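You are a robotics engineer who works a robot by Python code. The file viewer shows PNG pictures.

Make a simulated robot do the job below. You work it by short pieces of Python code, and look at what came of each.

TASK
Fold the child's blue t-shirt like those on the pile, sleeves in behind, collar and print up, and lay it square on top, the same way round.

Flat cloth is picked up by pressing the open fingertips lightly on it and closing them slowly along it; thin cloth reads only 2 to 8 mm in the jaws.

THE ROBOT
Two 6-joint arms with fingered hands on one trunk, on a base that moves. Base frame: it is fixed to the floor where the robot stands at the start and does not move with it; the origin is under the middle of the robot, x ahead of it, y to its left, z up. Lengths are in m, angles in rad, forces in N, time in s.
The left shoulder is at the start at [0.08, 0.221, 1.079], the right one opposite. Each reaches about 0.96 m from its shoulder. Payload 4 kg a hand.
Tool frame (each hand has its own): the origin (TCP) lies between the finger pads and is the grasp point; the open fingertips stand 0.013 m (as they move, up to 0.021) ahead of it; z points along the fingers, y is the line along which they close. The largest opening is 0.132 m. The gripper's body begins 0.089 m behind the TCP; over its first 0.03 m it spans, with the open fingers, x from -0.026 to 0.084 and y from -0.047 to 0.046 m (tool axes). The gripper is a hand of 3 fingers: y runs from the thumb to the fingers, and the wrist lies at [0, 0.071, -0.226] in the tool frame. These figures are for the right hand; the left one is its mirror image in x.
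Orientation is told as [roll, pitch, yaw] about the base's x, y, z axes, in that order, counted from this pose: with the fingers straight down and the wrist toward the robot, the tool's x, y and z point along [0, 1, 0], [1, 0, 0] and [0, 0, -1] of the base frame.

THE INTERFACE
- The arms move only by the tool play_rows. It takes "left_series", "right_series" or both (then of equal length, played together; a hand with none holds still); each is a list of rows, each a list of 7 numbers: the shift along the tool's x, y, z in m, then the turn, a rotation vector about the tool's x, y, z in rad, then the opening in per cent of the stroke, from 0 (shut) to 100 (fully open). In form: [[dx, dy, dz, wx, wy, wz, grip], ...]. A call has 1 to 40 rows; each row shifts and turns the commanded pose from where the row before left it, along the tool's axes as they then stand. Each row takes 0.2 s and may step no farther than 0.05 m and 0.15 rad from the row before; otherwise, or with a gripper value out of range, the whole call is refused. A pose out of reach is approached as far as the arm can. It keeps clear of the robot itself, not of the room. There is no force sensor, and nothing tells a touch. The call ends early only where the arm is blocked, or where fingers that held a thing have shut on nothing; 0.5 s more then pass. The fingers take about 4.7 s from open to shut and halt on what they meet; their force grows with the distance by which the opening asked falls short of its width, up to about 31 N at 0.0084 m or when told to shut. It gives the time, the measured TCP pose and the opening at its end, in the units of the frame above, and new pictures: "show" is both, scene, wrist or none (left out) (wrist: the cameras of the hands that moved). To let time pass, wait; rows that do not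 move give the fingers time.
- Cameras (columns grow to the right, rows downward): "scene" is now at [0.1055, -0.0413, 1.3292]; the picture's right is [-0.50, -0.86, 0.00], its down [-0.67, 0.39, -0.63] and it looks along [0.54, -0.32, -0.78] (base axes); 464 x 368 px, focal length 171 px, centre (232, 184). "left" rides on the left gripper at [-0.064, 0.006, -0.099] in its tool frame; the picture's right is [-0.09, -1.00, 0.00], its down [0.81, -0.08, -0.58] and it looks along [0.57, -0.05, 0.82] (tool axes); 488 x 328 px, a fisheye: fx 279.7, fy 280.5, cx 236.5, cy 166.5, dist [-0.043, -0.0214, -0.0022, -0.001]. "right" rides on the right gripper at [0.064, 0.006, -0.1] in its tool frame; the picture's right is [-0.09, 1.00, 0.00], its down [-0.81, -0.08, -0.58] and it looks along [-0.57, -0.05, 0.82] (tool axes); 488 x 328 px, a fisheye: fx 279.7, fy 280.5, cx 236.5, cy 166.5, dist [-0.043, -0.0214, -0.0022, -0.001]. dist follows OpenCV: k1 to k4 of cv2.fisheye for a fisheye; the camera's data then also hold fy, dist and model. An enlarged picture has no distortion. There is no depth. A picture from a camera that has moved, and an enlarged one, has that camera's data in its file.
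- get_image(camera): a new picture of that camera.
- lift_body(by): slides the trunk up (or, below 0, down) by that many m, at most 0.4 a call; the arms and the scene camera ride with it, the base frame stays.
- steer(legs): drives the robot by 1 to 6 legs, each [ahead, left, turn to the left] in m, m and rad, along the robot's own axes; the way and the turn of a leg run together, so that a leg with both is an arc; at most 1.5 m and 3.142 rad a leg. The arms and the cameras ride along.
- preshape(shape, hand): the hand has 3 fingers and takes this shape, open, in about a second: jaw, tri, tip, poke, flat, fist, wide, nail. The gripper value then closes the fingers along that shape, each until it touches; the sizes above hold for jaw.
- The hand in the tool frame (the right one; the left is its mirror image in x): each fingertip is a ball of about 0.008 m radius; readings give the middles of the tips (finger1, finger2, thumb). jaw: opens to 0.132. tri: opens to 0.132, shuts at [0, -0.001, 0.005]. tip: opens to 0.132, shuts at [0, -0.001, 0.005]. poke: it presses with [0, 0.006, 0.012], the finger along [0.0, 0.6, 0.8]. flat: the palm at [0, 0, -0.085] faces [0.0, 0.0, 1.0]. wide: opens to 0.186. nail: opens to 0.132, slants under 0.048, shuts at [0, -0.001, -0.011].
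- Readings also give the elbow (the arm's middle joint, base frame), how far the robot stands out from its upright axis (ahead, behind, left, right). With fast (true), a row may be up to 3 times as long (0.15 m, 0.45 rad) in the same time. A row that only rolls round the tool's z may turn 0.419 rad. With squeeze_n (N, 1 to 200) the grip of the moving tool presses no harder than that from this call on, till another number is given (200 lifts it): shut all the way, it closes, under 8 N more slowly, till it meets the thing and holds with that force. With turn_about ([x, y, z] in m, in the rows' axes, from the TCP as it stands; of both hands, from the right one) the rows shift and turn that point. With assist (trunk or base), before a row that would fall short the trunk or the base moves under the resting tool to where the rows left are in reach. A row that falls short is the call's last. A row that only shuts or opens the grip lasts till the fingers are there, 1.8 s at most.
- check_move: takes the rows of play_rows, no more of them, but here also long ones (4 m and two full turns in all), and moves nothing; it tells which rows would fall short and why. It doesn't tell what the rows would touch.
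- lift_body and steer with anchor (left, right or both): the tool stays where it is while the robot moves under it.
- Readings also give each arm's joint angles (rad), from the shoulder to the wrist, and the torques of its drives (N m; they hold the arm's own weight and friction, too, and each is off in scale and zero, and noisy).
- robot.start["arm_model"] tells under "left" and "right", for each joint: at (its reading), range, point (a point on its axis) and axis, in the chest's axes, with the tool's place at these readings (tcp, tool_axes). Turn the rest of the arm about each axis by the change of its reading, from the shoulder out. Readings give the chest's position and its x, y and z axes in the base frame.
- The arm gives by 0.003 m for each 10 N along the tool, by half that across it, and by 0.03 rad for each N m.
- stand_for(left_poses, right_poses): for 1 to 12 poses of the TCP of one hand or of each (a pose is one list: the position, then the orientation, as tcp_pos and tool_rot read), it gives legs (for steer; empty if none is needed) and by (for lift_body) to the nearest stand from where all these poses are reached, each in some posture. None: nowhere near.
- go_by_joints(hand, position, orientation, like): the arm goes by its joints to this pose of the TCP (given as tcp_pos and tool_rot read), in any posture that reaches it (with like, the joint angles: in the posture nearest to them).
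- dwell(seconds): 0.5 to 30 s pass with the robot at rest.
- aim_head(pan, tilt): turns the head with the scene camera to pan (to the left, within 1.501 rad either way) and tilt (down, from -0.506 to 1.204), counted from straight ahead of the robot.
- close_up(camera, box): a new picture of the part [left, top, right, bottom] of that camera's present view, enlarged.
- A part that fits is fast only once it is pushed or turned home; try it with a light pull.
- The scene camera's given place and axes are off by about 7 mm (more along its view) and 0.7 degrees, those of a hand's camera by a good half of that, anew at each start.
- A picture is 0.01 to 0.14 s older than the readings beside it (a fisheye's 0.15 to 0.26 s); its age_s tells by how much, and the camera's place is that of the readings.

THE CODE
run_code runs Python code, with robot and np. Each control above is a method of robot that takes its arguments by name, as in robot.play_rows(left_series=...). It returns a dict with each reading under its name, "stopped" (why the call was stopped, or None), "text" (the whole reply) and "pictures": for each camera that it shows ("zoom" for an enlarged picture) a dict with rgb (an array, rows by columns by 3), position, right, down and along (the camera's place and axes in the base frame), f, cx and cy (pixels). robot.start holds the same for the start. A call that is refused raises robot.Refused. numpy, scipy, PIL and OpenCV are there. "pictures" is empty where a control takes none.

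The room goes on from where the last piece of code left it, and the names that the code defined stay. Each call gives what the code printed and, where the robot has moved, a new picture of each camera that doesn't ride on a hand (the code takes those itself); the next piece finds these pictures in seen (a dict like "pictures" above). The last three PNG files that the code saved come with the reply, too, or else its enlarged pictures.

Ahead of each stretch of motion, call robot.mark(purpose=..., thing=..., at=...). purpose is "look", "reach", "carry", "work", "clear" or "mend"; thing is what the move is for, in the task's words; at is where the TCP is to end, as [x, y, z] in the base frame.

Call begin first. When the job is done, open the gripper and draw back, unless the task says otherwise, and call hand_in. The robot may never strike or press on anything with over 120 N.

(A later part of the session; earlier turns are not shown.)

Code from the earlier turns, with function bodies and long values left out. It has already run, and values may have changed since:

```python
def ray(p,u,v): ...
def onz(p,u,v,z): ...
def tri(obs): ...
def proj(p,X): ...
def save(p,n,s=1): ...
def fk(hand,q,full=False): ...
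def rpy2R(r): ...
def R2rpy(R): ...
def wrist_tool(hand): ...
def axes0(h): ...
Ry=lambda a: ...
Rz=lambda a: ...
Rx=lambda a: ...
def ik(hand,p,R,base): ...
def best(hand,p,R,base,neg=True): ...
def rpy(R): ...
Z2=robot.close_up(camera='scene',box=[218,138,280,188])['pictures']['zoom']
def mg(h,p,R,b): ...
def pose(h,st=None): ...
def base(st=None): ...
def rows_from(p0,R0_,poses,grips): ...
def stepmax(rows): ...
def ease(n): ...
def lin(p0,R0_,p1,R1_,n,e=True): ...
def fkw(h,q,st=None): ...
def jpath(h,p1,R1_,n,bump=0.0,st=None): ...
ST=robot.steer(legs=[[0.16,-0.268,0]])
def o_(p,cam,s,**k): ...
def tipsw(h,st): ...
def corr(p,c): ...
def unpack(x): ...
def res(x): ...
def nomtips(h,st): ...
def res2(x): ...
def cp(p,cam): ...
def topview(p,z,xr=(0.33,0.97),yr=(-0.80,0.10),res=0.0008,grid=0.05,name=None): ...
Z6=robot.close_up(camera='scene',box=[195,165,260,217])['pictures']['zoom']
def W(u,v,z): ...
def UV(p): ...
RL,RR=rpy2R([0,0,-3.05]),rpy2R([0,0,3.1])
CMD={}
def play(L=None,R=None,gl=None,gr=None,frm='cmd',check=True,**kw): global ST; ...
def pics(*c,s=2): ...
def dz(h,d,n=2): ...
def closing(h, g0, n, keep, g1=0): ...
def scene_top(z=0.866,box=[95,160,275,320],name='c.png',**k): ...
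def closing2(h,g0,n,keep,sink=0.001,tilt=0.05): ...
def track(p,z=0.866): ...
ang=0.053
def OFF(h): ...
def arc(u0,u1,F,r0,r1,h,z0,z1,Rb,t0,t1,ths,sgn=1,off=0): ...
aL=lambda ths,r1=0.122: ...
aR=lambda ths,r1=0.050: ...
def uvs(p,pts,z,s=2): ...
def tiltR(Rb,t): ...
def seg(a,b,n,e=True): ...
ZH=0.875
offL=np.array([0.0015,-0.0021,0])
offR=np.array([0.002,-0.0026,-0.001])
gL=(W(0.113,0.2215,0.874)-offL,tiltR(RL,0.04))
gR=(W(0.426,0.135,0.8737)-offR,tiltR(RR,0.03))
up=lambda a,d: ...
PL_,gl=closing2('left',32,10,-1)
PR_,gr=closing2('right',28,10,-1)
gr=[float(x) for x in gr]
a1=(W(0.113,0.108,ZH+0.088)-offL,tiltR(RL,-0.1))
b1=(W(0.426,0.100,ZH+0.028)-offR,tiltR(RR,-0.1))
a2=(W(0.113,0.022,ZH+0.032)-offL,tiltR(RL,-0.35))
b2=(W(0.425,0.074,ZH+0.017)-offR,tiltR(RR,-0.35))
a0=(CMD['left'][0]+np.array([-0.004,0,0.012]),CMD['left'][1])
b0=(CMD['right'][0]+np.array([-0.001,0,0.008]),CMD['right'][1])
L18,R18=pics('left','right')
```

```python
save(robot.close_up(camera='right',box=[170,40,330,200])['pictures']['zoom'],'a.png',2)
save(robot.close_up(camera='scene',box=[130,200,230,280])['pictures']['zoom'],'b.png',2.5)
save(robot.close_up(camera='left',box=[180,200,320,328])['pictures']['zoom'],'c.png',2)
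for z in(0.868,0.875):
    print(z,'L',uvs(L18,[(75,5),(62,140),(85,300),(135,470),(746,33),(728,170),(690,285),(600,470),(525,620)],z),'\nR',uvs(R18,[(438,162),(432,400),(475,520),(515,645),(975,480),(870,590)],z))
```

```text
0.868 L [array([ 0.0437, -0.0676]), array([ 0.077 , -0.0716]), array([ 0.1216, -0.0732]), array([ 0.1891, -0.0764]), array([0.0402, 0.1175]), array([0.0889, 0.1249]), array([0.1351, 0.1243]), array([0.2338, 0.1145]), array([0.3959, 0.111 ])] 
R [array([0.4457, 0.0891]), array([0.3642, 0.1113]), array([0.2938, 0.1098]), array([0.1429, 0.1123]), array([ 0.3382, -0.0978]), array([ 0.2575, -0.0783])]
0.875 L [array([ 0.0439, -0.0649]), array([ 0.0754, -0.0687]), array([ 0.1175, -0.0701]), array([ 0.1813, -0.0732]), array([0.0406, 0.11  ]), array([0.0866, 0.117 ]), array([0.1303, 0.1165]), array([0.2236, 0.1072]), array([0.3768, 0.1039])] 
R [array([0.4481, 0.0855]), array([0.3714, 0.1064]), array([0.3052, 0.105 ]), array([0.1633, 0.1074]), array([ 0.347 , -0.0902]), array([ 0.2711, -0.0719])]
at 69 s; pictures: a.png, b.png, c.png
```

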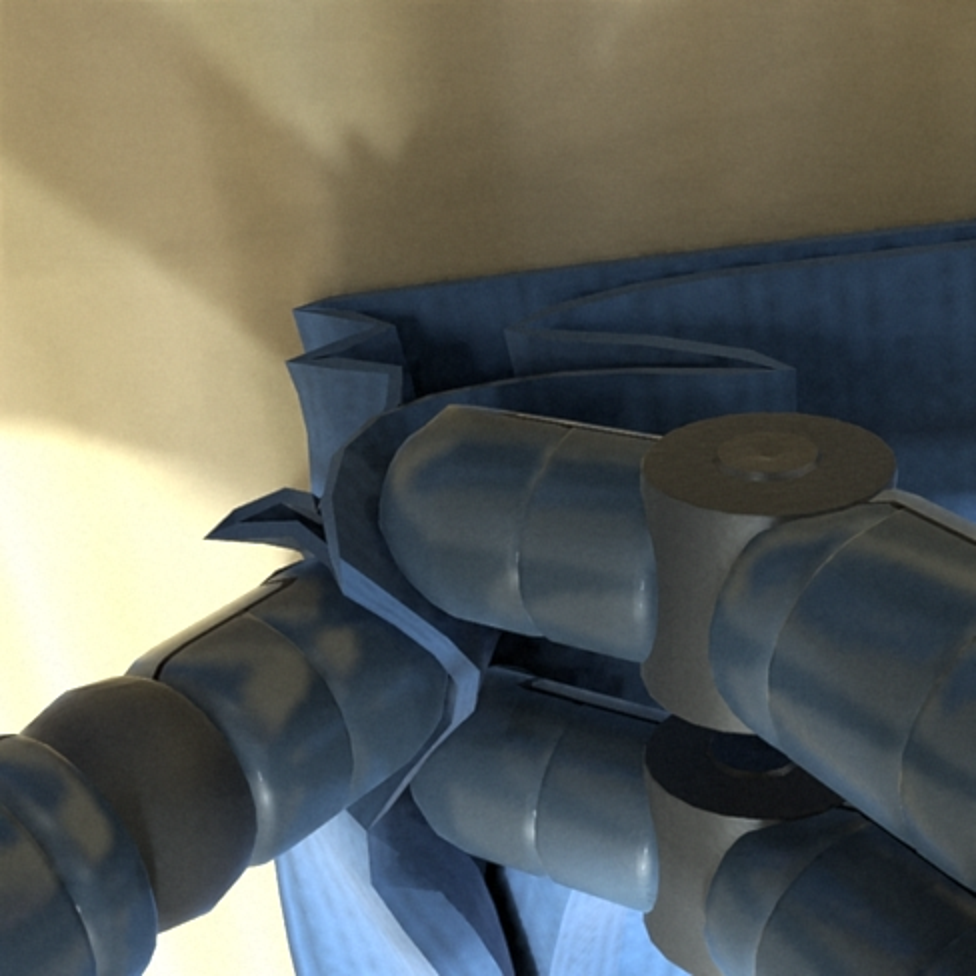

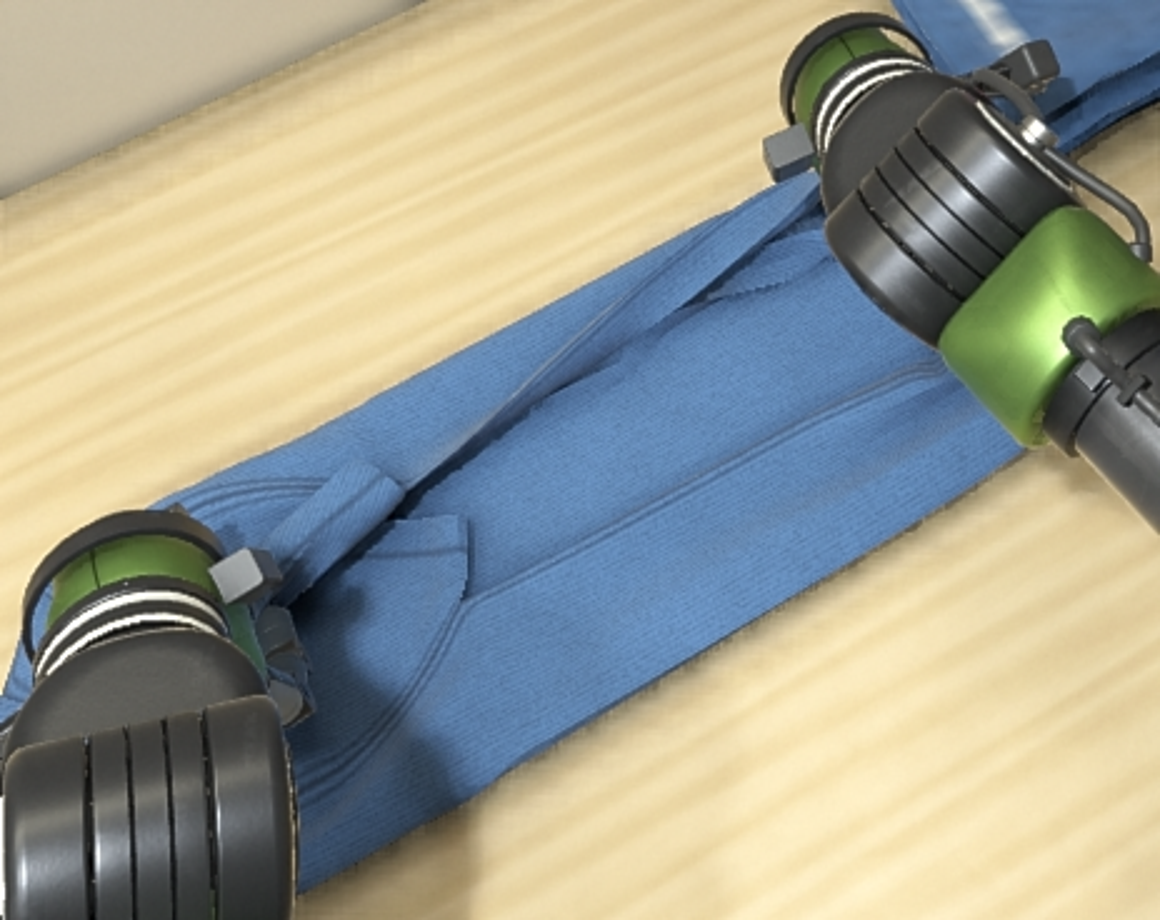

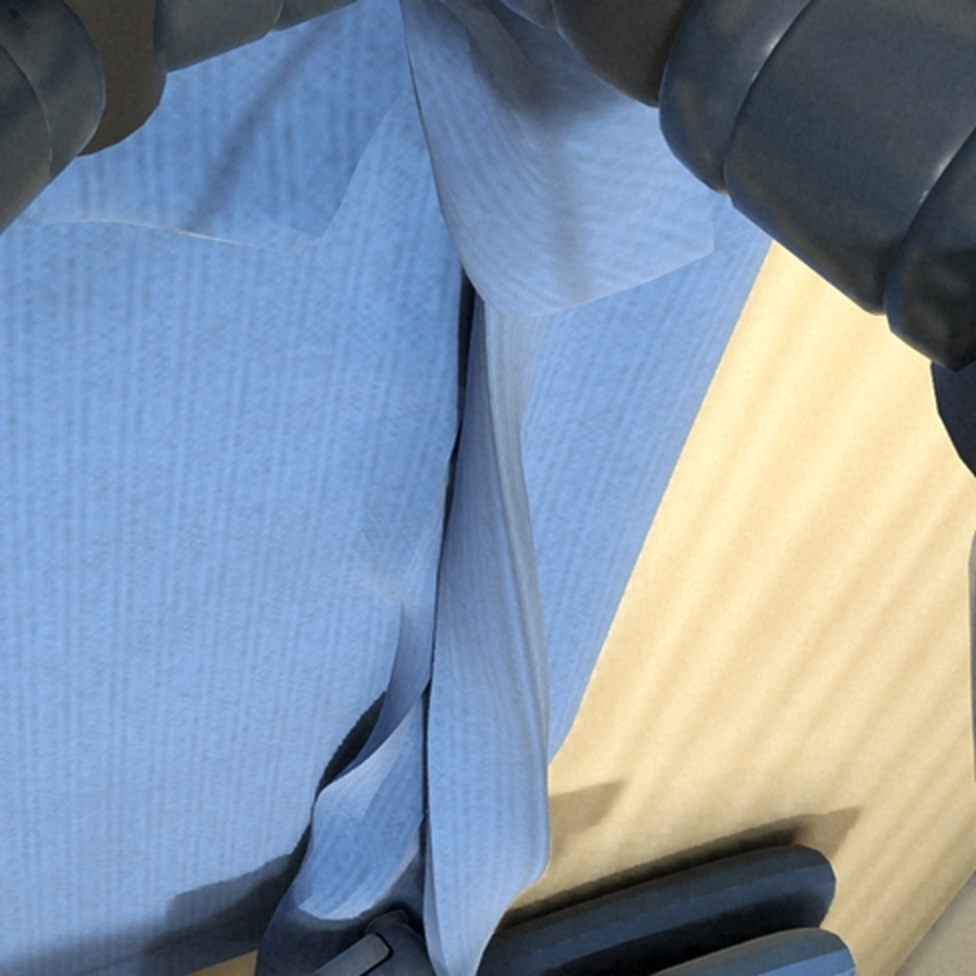

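```python
a3=(W(0.113,-0.012,ZH+0.030)-offL,tiltR(RL,-0.35));b3m=(W(0.425,0.068,ZH+0.030)-offR,tiltR(RR,-0.35));b3=(W(0.425,0.049,ZH+0.019)-offR,tiltR(RR,-0.35))
robot.mark(purpose='work',thing="fold the t-shirt's far side",at=list(a3[0]))
play(seg(CMD['left'],a3,8),seg(CMD['right'],b3m,4,False)+seg(b3m,b3,4,False))
L19,R19=pics('left','right');Z14=scene_top()
```

```text
left t 71.5 p [ 0.6303 -0.0947  0.9054] err [ 0.0018 -0.0018  0.0004] rot [-0.     0.006  0.001] gap 0.0064 
  tq [-1.14, -0.05, -0.72, 6.97, -0.41, 1.18, 0.36] tips [[-0.0117, 0.0062, 0.0032], [0.0129, 0.0047, 0.0028], [0.0, -0.0051, -0.0006]]
right t 71.5 p [ 0.7073 -0.4034  0.8932] err [ 0.0019 -0.0027 -0.0018] rot [0.004 0.008 0.   ] gap 0.0093 
  tq [1.5, 5.13, 0.09, 9.62, -0.49, 0.55, -0.23] tips [[0.0122, 0.0066, 0.0015], [-0.0124, 0.0076, 0.002], [-0.0005, -0.0057, 0.0]]
at 72 s; pictures: scene, a.png, b.png, c.png
```

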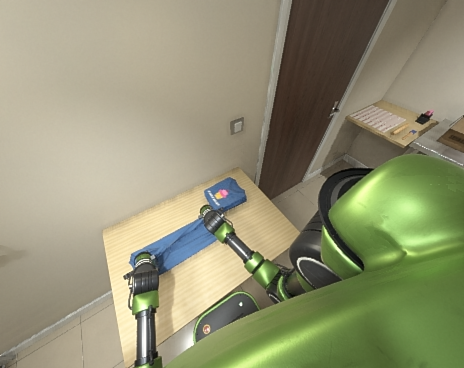

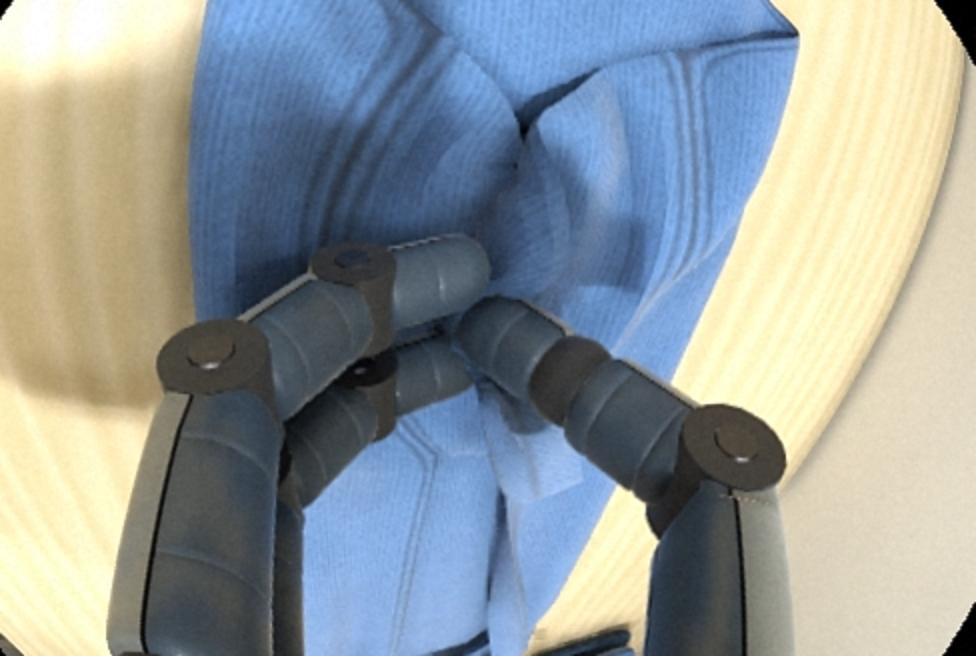

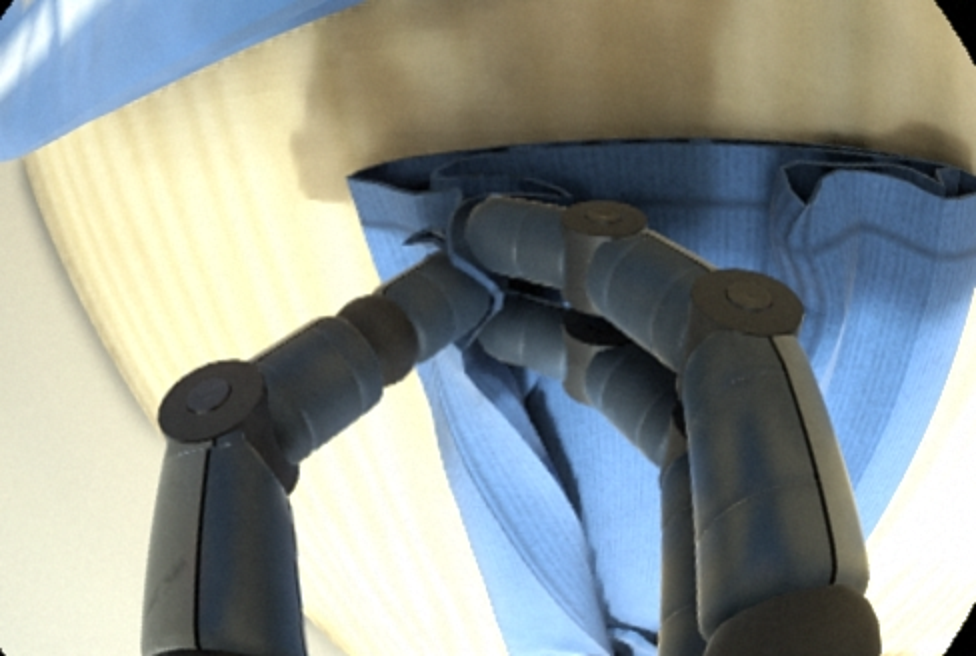

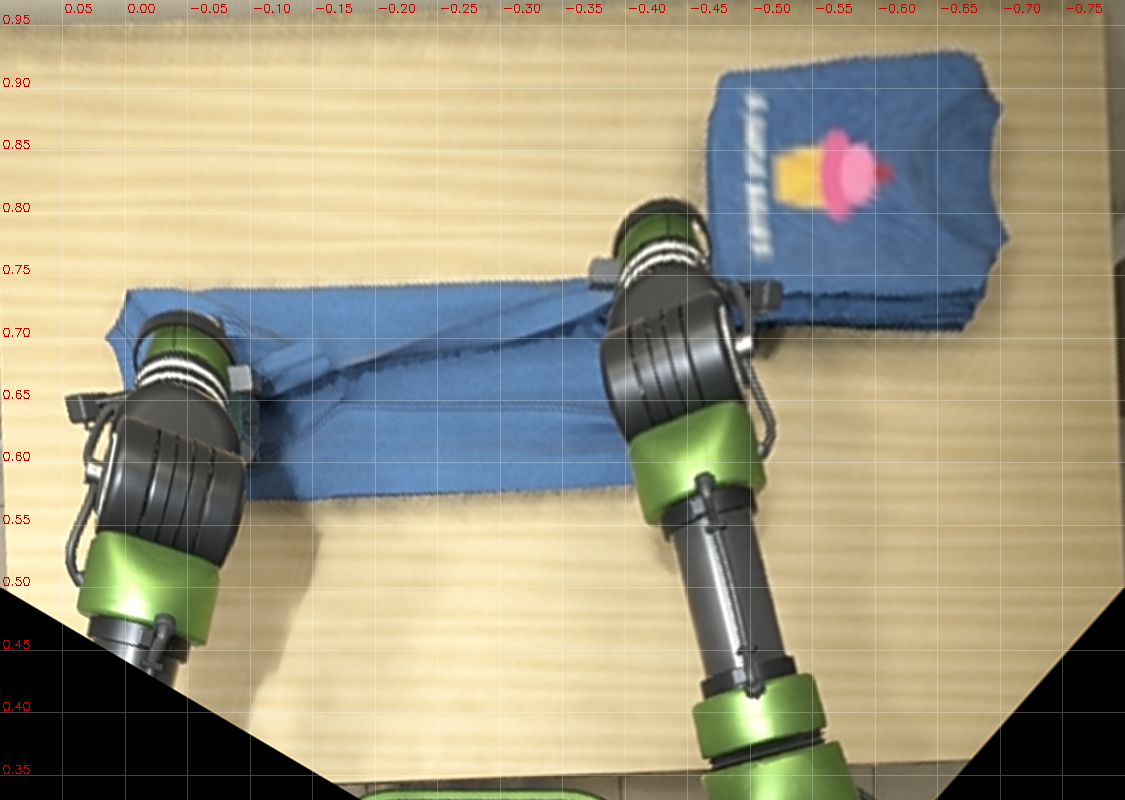

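```python
a4=(W(0.113,-0.012-0.019,ZH+0.028)-offL,tiltR(RL,0.05));b4=(W(0.425,0.049-0.018,ZH+0.019)-offR,tiltR(RR,0.05))
robot.mark(purpose='clear',thing="let go of the t-shirt's far side",at=list(a4[0]))
g=list(np.linspace(6,28,7))
play(seg(CMD['left'],a4,7,False),seg(CMD['right'],b4,7,False),g,g)
L20,R20=pics('left','right')
save(robot.close_up(camera='scene',box=[120,200,240,295])['pictures']['zoom'],'c.png',2.5)
```

```text
left t 73.7 p [ 0.6105 -0.0956  0.904 ] err [ 0.001  -0.0017  0.001 ] rot [0.003 0.004 0.001] gap 0.0357 
  tq [-0.94, 3.33, -0.84, 6.32, -0.22, 0.94, 0.39] tips [[-0.012, 0.0264, 0.006], [0.0121, 0.0269, 0.0048], [-0.0004, -0.0277, 0.0058]]
right t 73.7 p [ 0.6893 -0.4041  0.8935] err [ 0.0018 -0.0024 -0.0015] rot [ 0.005  0.002 -0.004] gap 0.0362 
  tq [0.72, 7.97, -0.01, 9.06, -0.44, 0.33, -0.07] tips [[0.0122, 0.0259, 0.0054], [-0.013, 0.026, 0.0052], [0.0006, -0.0265, 0.0048]]
at 74 s; pictures: scene, a.png, b.png, c.png
```

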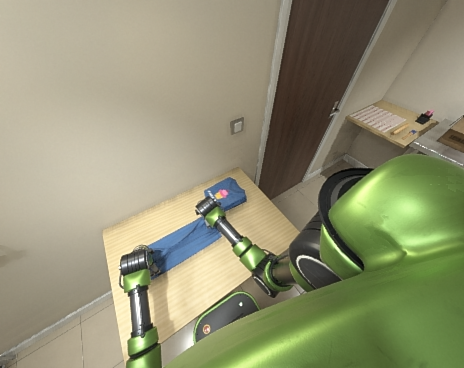

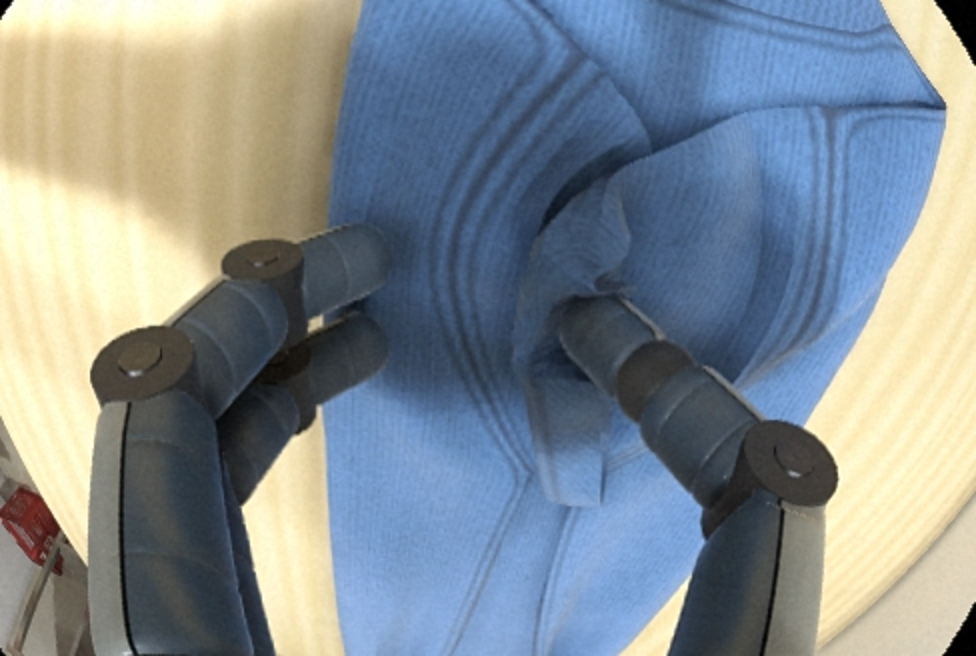

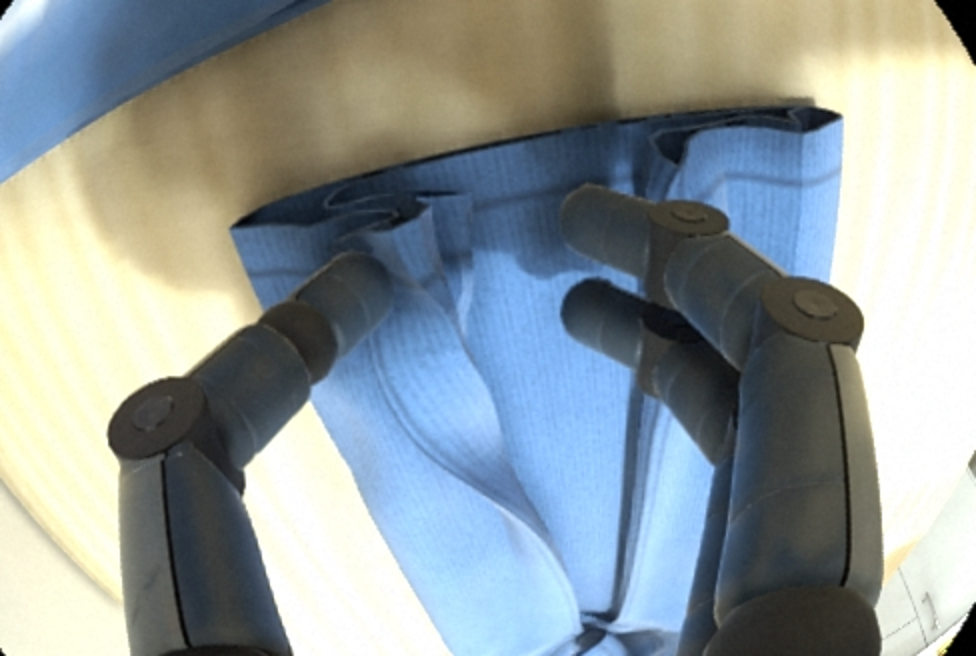

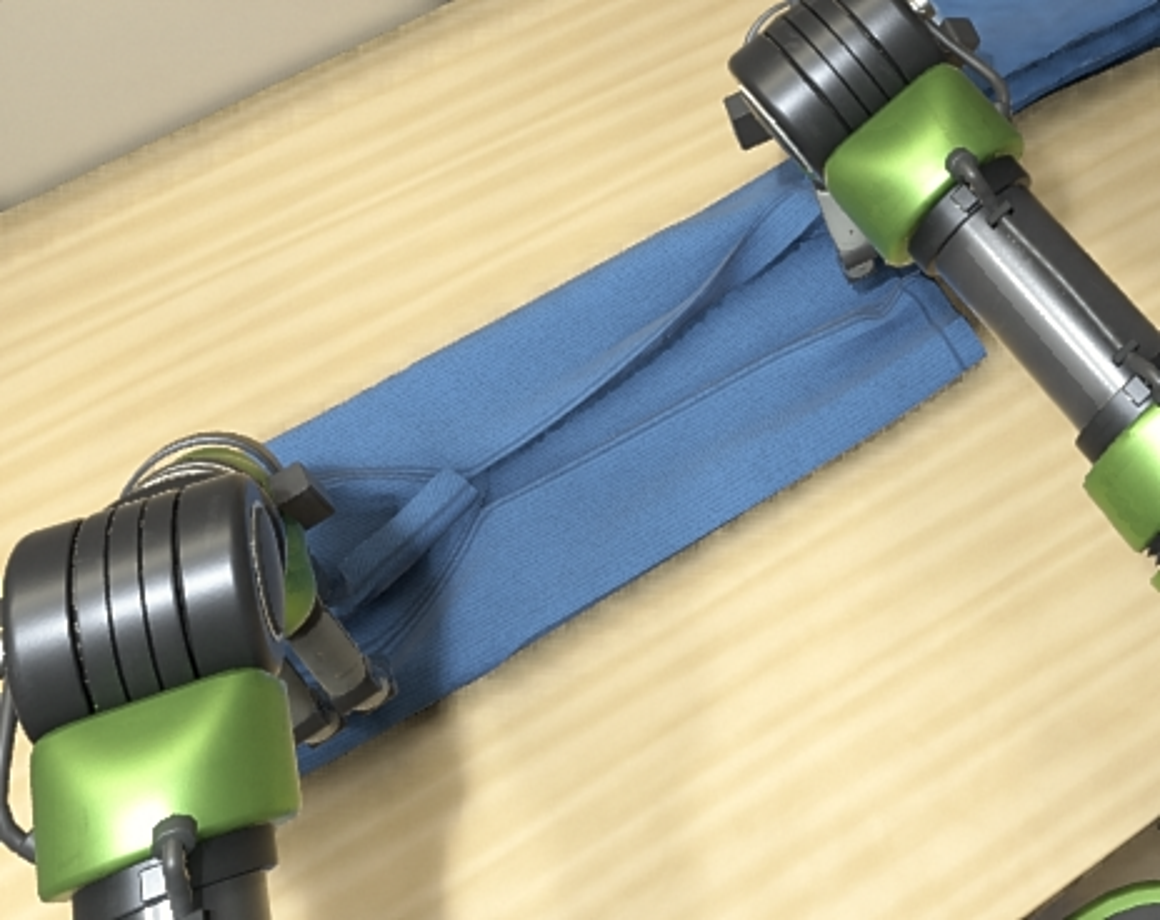

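```python
a5=(W(0.115,-0.100,ZH+0.027)-offL,tiltR(RL,0.15));b5=(W(0.423,-0.028,ZH+0.021)-offR,tiltR(RR,0.2))
a6=(W(0.10,-0.135,ZH+0.07)-offL,tiltR(RL,0.0));b6=(W(0.43,-0.08,ZH+0.075)-offR,tiltR(RR,0.0))
robot.mark(purpose='work',thing="smooth the t-shirt's far sleeve and hem",at=list(a6[0]))
play(seg(CMD['left'],a5,9,False)+seg(a5,a6,4,False),seg(CMD['right'],b5,9,False)+seg(b5,b6,4,False))
L21,R21=pics('left','right')
Z15=scene_top()
```

```text
left t 77.0 p [ 0.5065 -0.0883  0.9464] err [ 0.0015 -0.0019  0.0014] rot [-0.     0.002  0.001] gap 0.0357 
  tq [-0.49, -1.81, -1.02, 6.77, -0.07, 0.96, 0.29] tips [[-0.012, 0.0264, 0.006], [0.0121, 0.0269, 0.0048], [-0.0004, -0.0277, 0.0058]]
right t 77.0 p [ 0.58   -0.4153  0.9492] err [ 0.0031 -0.0028 -0.0018] rot [ 0.003  0.002 -0.004] gap 0.0362 
  tq [1.9, 3.24, -0.08, 9.42, -0.29, 0.26, -0.23] tips [[0.0122, 0.0259, 0.0054], [-0.013, 0.026, 0.0052], [0.0006, -0.0265, 0.0048]]
at 77 s; pictures: scene, a.png, b.png, c.png
```

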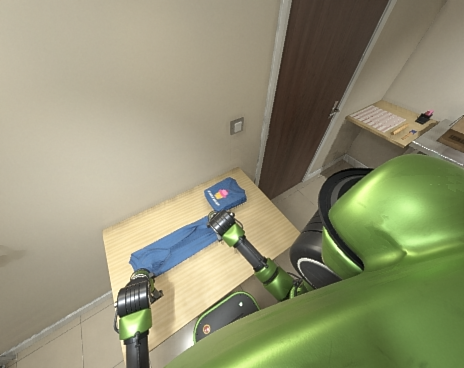

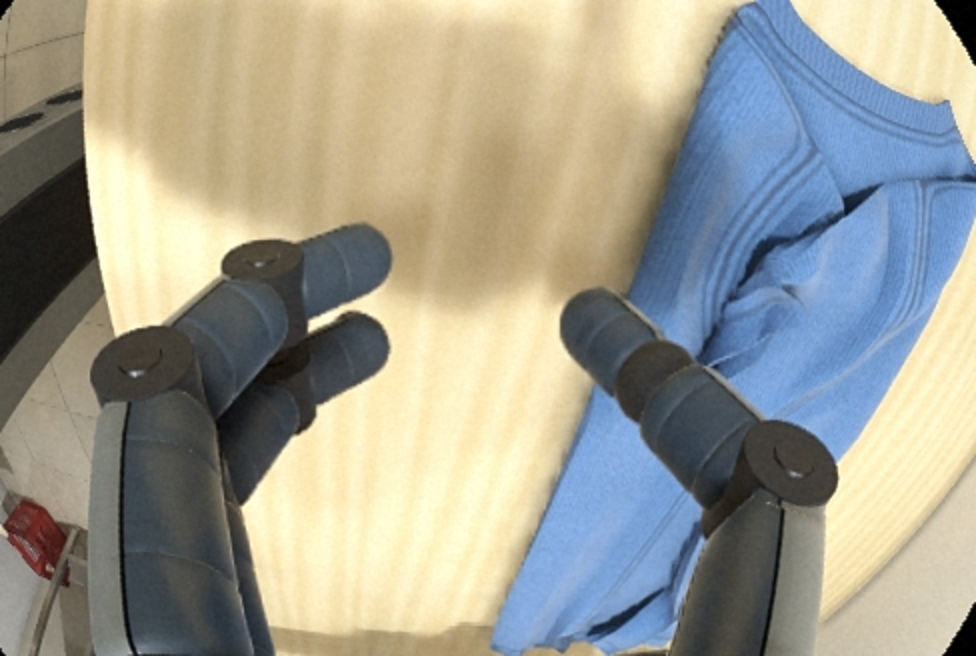

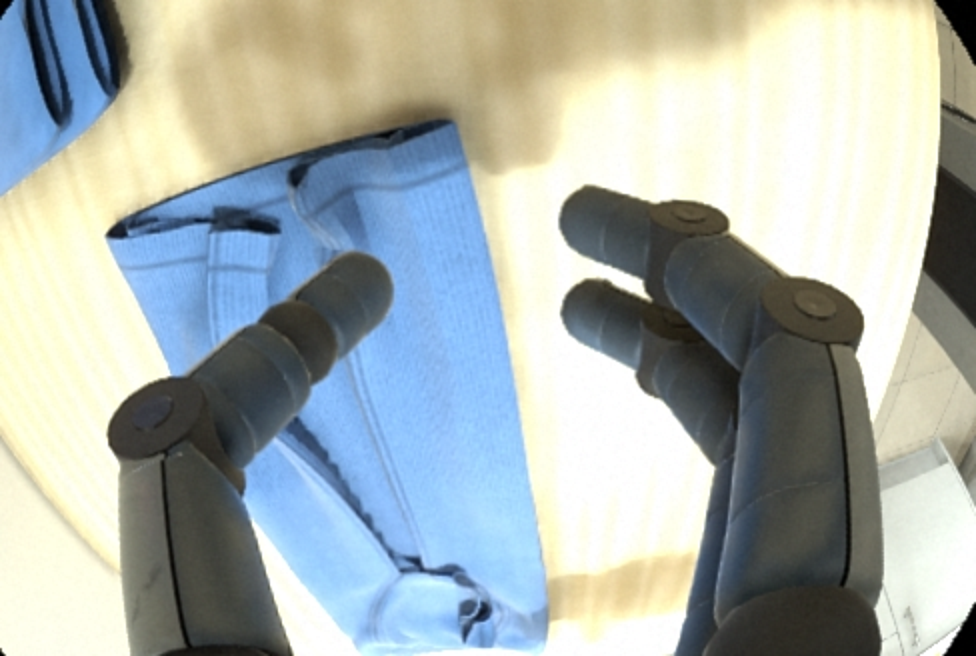

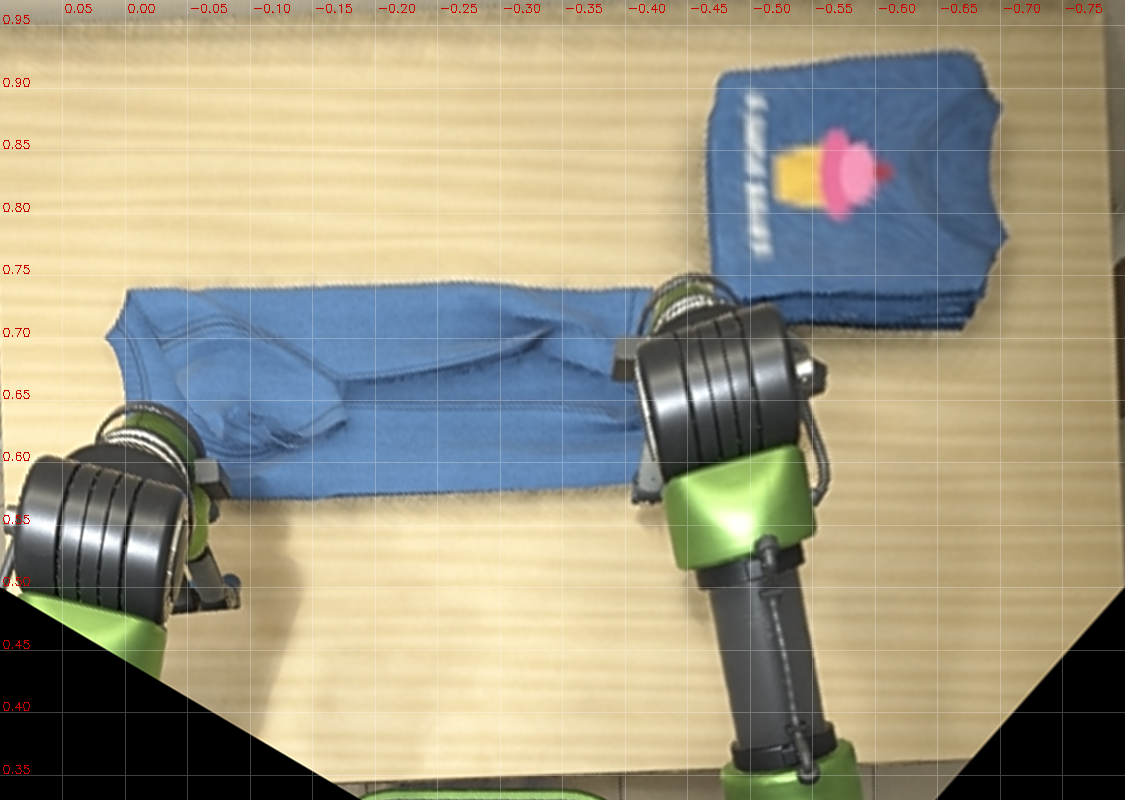

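```python
save(robot.close_up(camera='right',box=[40,40,240,240])['pictures']['zoom'],'a.png',2)
save(robot.close_up(camera='scene',box=[125,205,225,285])['pictures']['zoom'],'b.png',2.5)
save(robot.close_up(camera='left',box=[300,0,488,230])['pictures']['zoom'],'c.png',2)
print(uvs(R21,[(107,236),(212,232),(279,232),(290,178),(456,122),(165,365),(255,525),(355,645),(547,620),(520,420)],0.872))
```

```text
[array([0.4428, 0.0787]), array([0.4297, 0.0252]), array([ 0.4225, -0.0026]), array([ 0.4418, -0.014 ]), array([ 0.448 , -0.0756]), array([0.3729, 0.0827]), array([0.2467, 0.094 ]), array([0.0571, 0.0983]), array([ 0.0891, -0.0696]), array([ 0.3116, -0.0768])]
at 77 s; pictures: a.png, b.png, c.png
```

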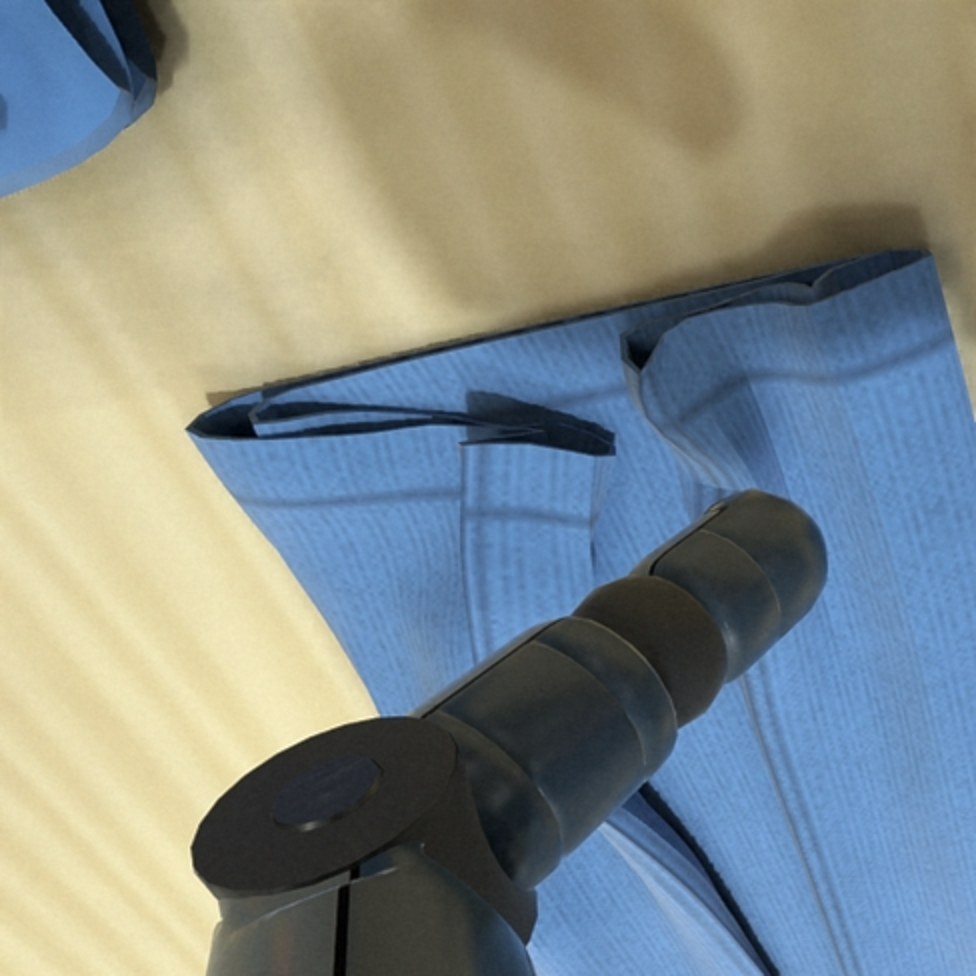

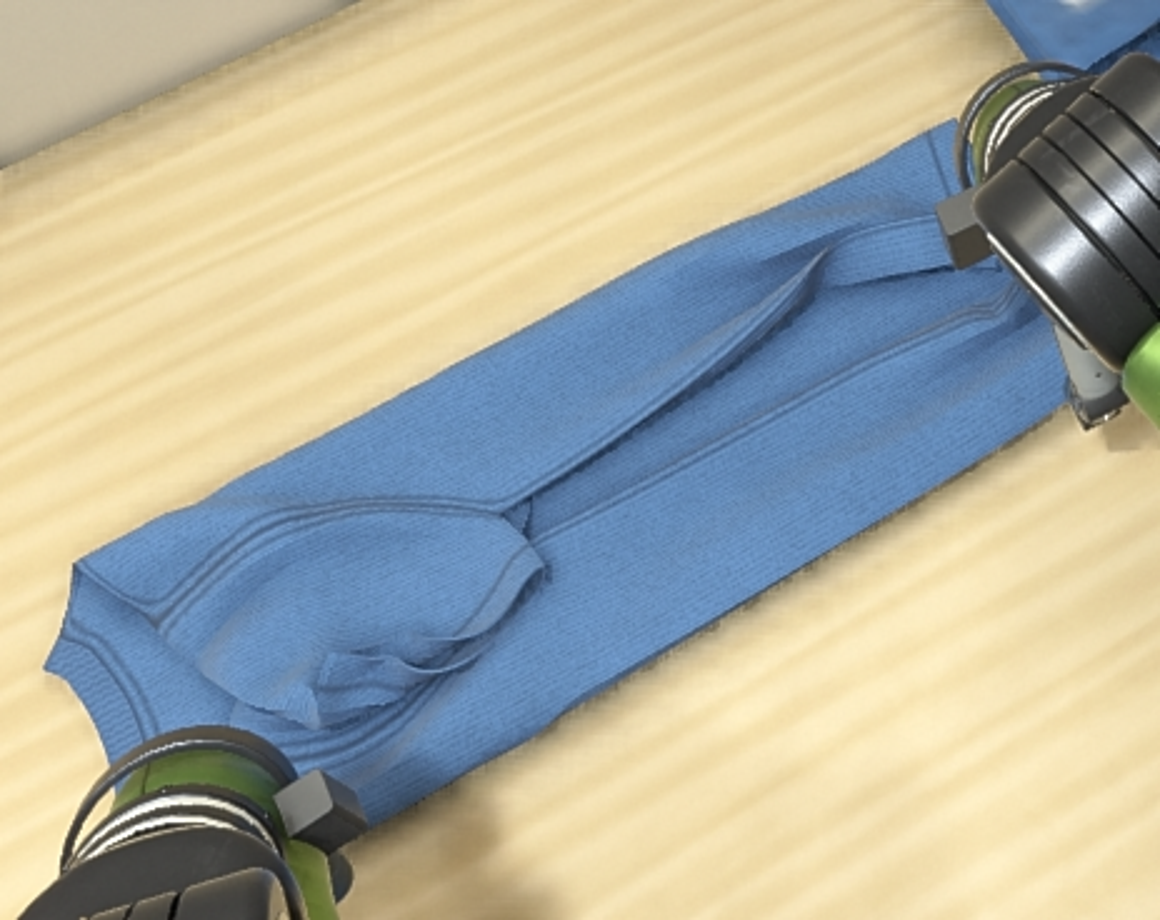

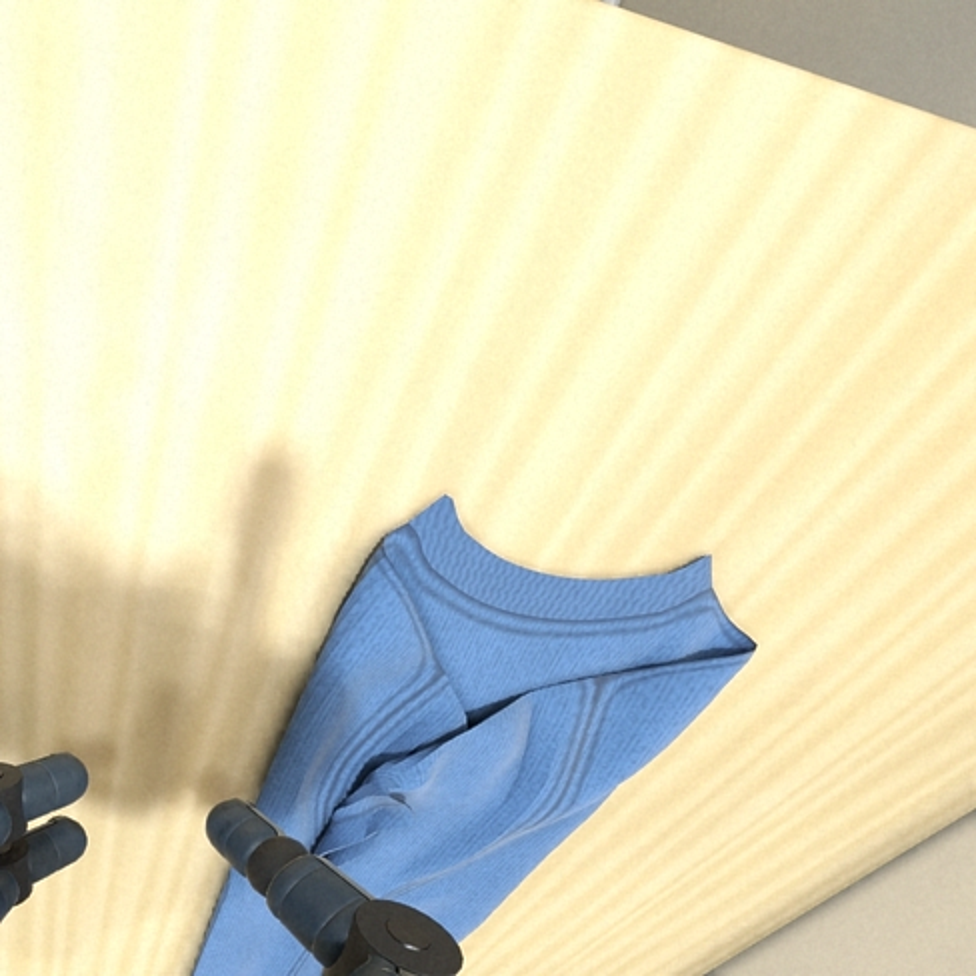

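```python
Zs=cp(robot.close_up(camera='scene',box=[128,240,178,280])['pictures']['zoom'],'scene');save(Zs,'a.png',2.5)
Ls=cp(robot.close_up(camera='left',box=[330,70,480,220])['pictures']['zoom'],'left');save(Ls,'b.png',2)
Rs=cp(robot.close_up(camera='right',box=[165,258,285,328])['pictures']['zoom'],'right');save(Rs,'c.png',2)
A,B=cp(Z2,'scene'),cp(Z6,'scene')
pp=dict(foldN=((488,672),(418,822)),colN=((876,388),(894,442)),colF=((715,245),(735,262)),cherry=((603,393),(587,457)),foldF=((226,398),(164,462)),shN=((893,463),(903,549)),cup=((398,455),(352,537)))
for k,(a,b) in pp.items(): print(k,tri([(A,a[0]/2.5-.3,a[1]/2.5-.3),(B,b[0]/2.5-.3,b[1]/2.5-.3)]))
print('bottomN',onz(B,432/2.5,877/2.5,0.868),onz(B,921/2.5,636/2.5,0.864))
```

```text
foldN (array([ 0.6971, -0.4738,  0.9209]), [0.0003363140479957744, 0.00033631404799570376])
colN (array([ 0.7501, -0.6848,  0.9132]), [0.00010561936962553945, 0.00010561936962528111])
colF (array([ 0.8475, -0.6796,  0.914 ]), [0.0007864125285381254, 0.0007864125285382418])
cherry (array([ 0.7934, -0.5881,  0.9213]), [0.00036551278087873046, 0.0003655127808790169])
foldF (array([ 0.865 , -0.4644,  0.9203]), [4.730627104357185e-05, 4.730627104322208e-05])
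shN (array([ 0.7064, -0.6585,  0.9226]), [0.00047431226102562506, 0.00047431226102576926])
cup (array([ 0.8064, -0.5053,  0.9186]), [0.0005506713198781184, 0.0005506713198781778])
bottomN [ 0.7056 -0.4793  0.868 ] [ 0.7044 -0.6694  0.864 ]
at 77 s; pictures: a.png, b.png, c.png
```

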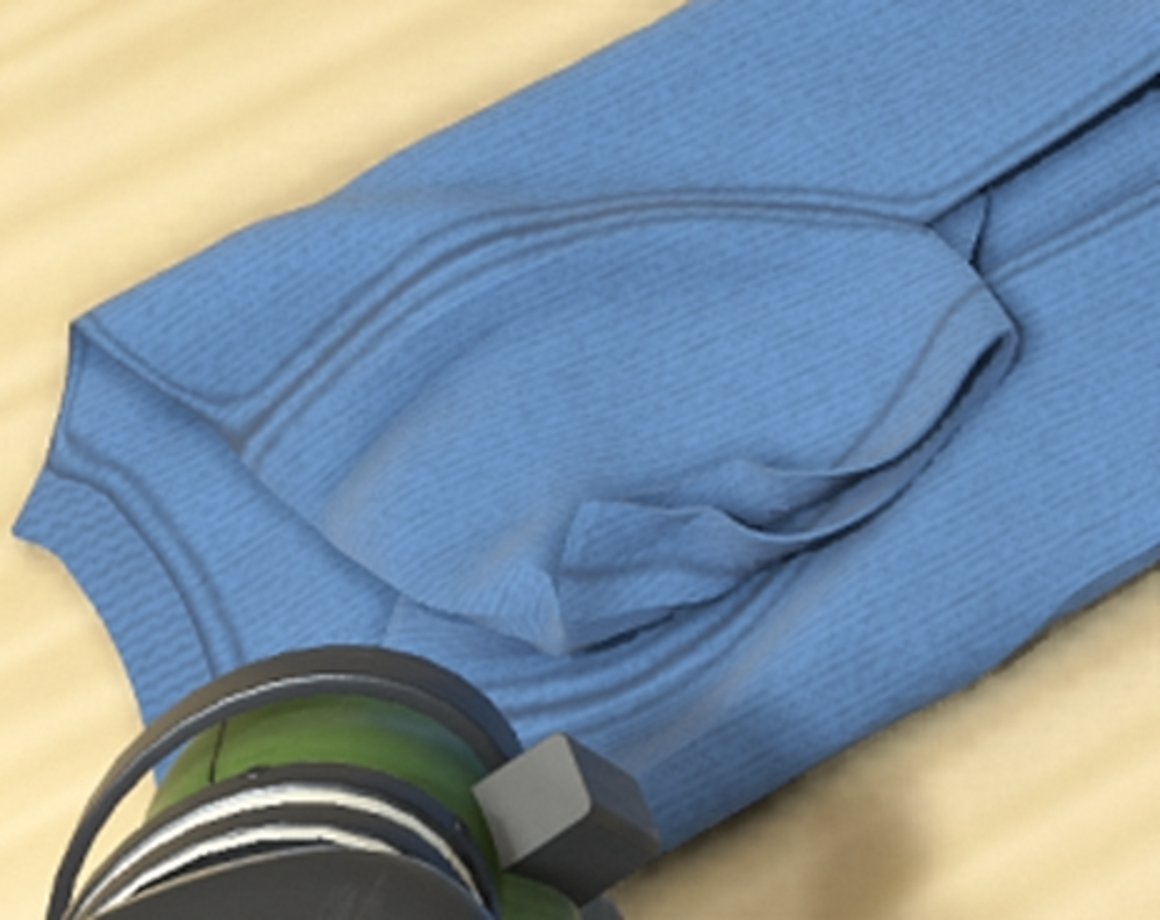

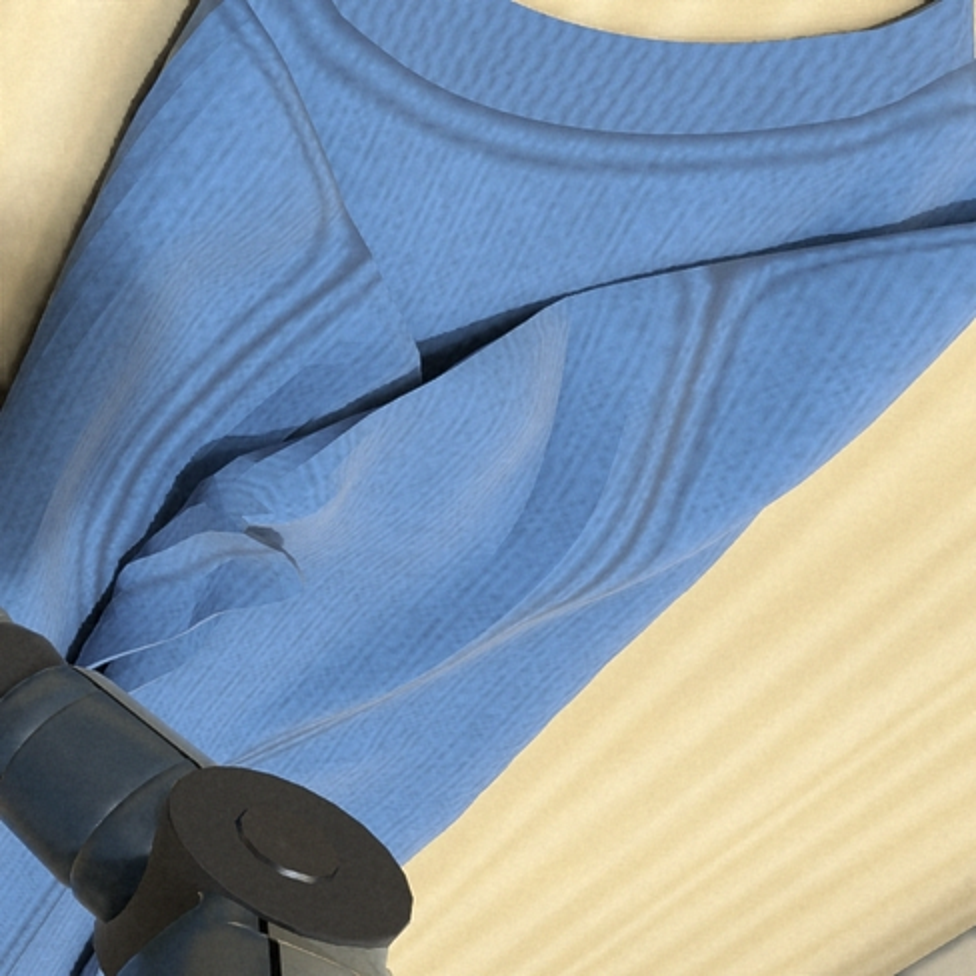

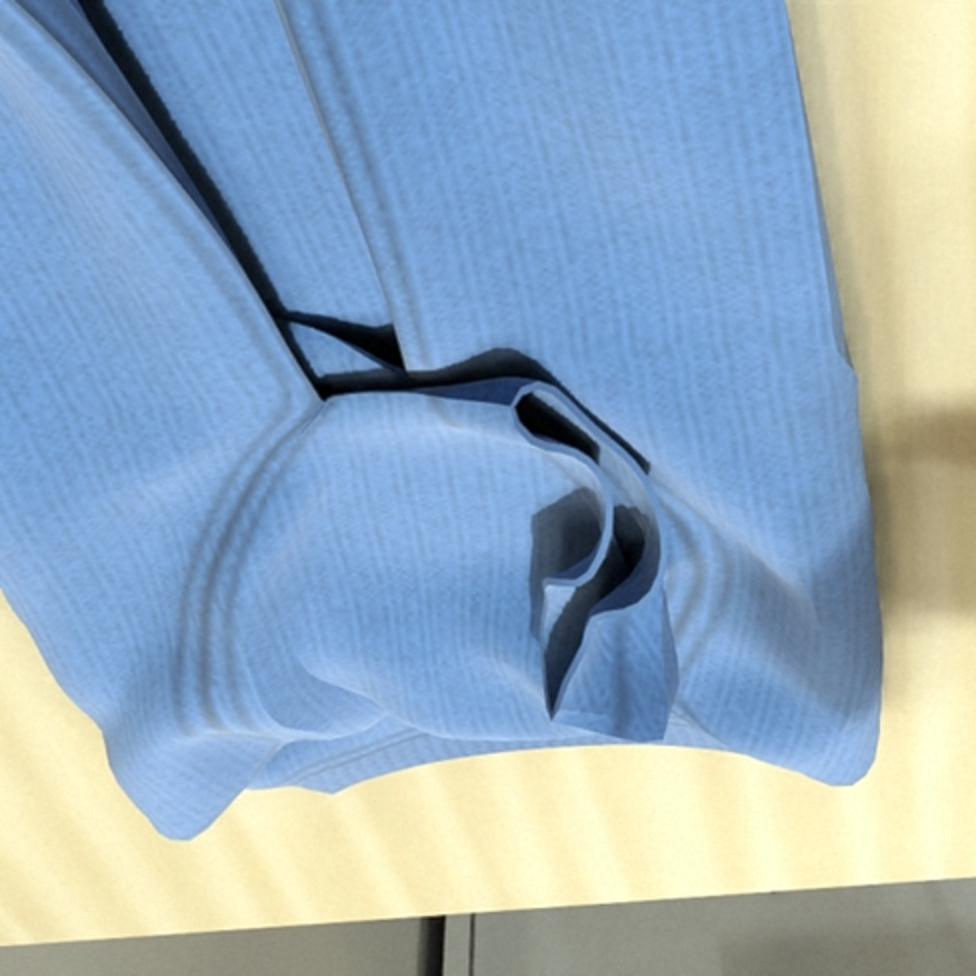

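```python
f=lambda p,u,v,s:(p,(u+.5)/s-.5,(v+.5)/s-.5)
print('tip',tri([f(Zs,590,503,2.5),f(Ls,300,572,2),f(Rs,553,720,2)]))
print('armpit',tri([f(Zs,933,223,2.5),f(Rs,326,401,2)]))
print('sh seam f',tri([f(Zs,243,452,2.5),f(Ls,712,266,2)]))
print('hump',tri([f(Zs,330,535,2.5),f(Ls,565,297,2)]))
print('colf',tri([f(Zs,13,530,2.5),f(Rs,333,793,2)]), 'shf',tri([f(Zs,75,322,2.5),f(L21,976,180,2)]))
def Ryaw(h,dy=0,lean=0,fwd=0,thumb=0):
    # closing line along u; lean: wrist toward +x; fwd: wrist toward +y
    y0=(np.pi/2+dy) if h=='left' else (-np.pi/2-dy)
    s=1 if h=='left' else -1
    return Rz(ang)@Ry(lean)@Rx(-(fwd-s*thumb))@rpy2R([0,0,y0])
print(Ryaw('left',fwd=0.3)[:,2],Ryaw('left',thumb=0.1)[:,1],Ryaw('right',thumb=0.1)[:,1])
b=base()
for far,near in(('left','right'),('right','left')):
  print('far',far)
  for y,z in((-0.40,0.88),(-0.3,0.98),(-0.21,1.07),(-0.1,0.97),(-0.02,0.90)):
    print(y,z,[ (mg(far,(0.72,y,z),Ryaw(far,dy),b),mg(near,(0.60,y,z),Ryaw(near,dy,-0.2),b)) for dy in (0,0.25)])
```

```text
tip (array([ 0.6303, -0.0954,  0.8966]), [0.0015543184934736554, 0.0011476188690794351, 0.001383690475996644])
armpit (array([ 0.6585, -0.1708,  0.8768]), [0.0005781481872476204, 0.0005781481872474981])
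sh seam f (array([ 0.6881, -0.0302,  0.8719]), [0.0004105615365534357, 0.0004105615365533309])
hump (array([ 0.6628, -0.0413,  0.8729]), [0.002071743355145591, 0.002071743355145576])
colf (array([0.6998, 0.0165, 0.8648]), [0.00015279292378094365, 0.00015279292378082008]) shf (array([ 0.7297, -0.0091,  0.877 ]), [0.0021939989939901636, 0.0021939989939902104])
[ 0.0157 -0.2951 -0.9553] [-0.0527  0.9936  0.0998] [ 0.0527 -0.9936  0.0998]
far left
-0.4 0.88 [(' 0.87(j6)', ' 0.50(j6)'), (' 0.73(j7)', ' 0.68(j6)')]
-0.3 0.98 [(' 0.47(j6)', ' 0.45(j6)'), (' 0.59(j6)', ' 0.49(j4)')]
-0.21 1.07 [(' 0.16(j6)', ' 0.33(j6)'), (' 0.28(j6)', ' 0.44(j4)')]
-0.1 0.97 [(' 0.22(j6)', ' 0.72(j6)'), (' 0.36(j6)', ' 0.52(j7)')]
-0.02 0.9 [(' 0.27(j6)', ' 0.78(j7)'), (' 0.41(j6)', ' 0.47(j7)')]
far right
-0.4 0.88 [(' 0.40(j6)', ' 0.80(j7)'), (' 0.54(j6)', ' 0.50(j7)')]
-0.3 0.98 [(' 0.32(j6)', ' 0.59(j4)'), (' 0.45(j6)', ' 0.56(j4)')]
-0.21 1.07 [(' 0.27(j6)', ' 0.24(j6)'), (' 0.38(j6)', ' 0.27(j4)')]
-0.1 0.97 [(' 0.65(j6)', ' 0.31(j6)'), (' 0.68(j7)', ' 0.44(j4)')]
-0.02 0.9 [(' --- ', ' 0.31(j6)'), (' 0.52(j4)', ' 0.48(j6)')]
at 77 s; pictures: none, as the robot has not moved
```

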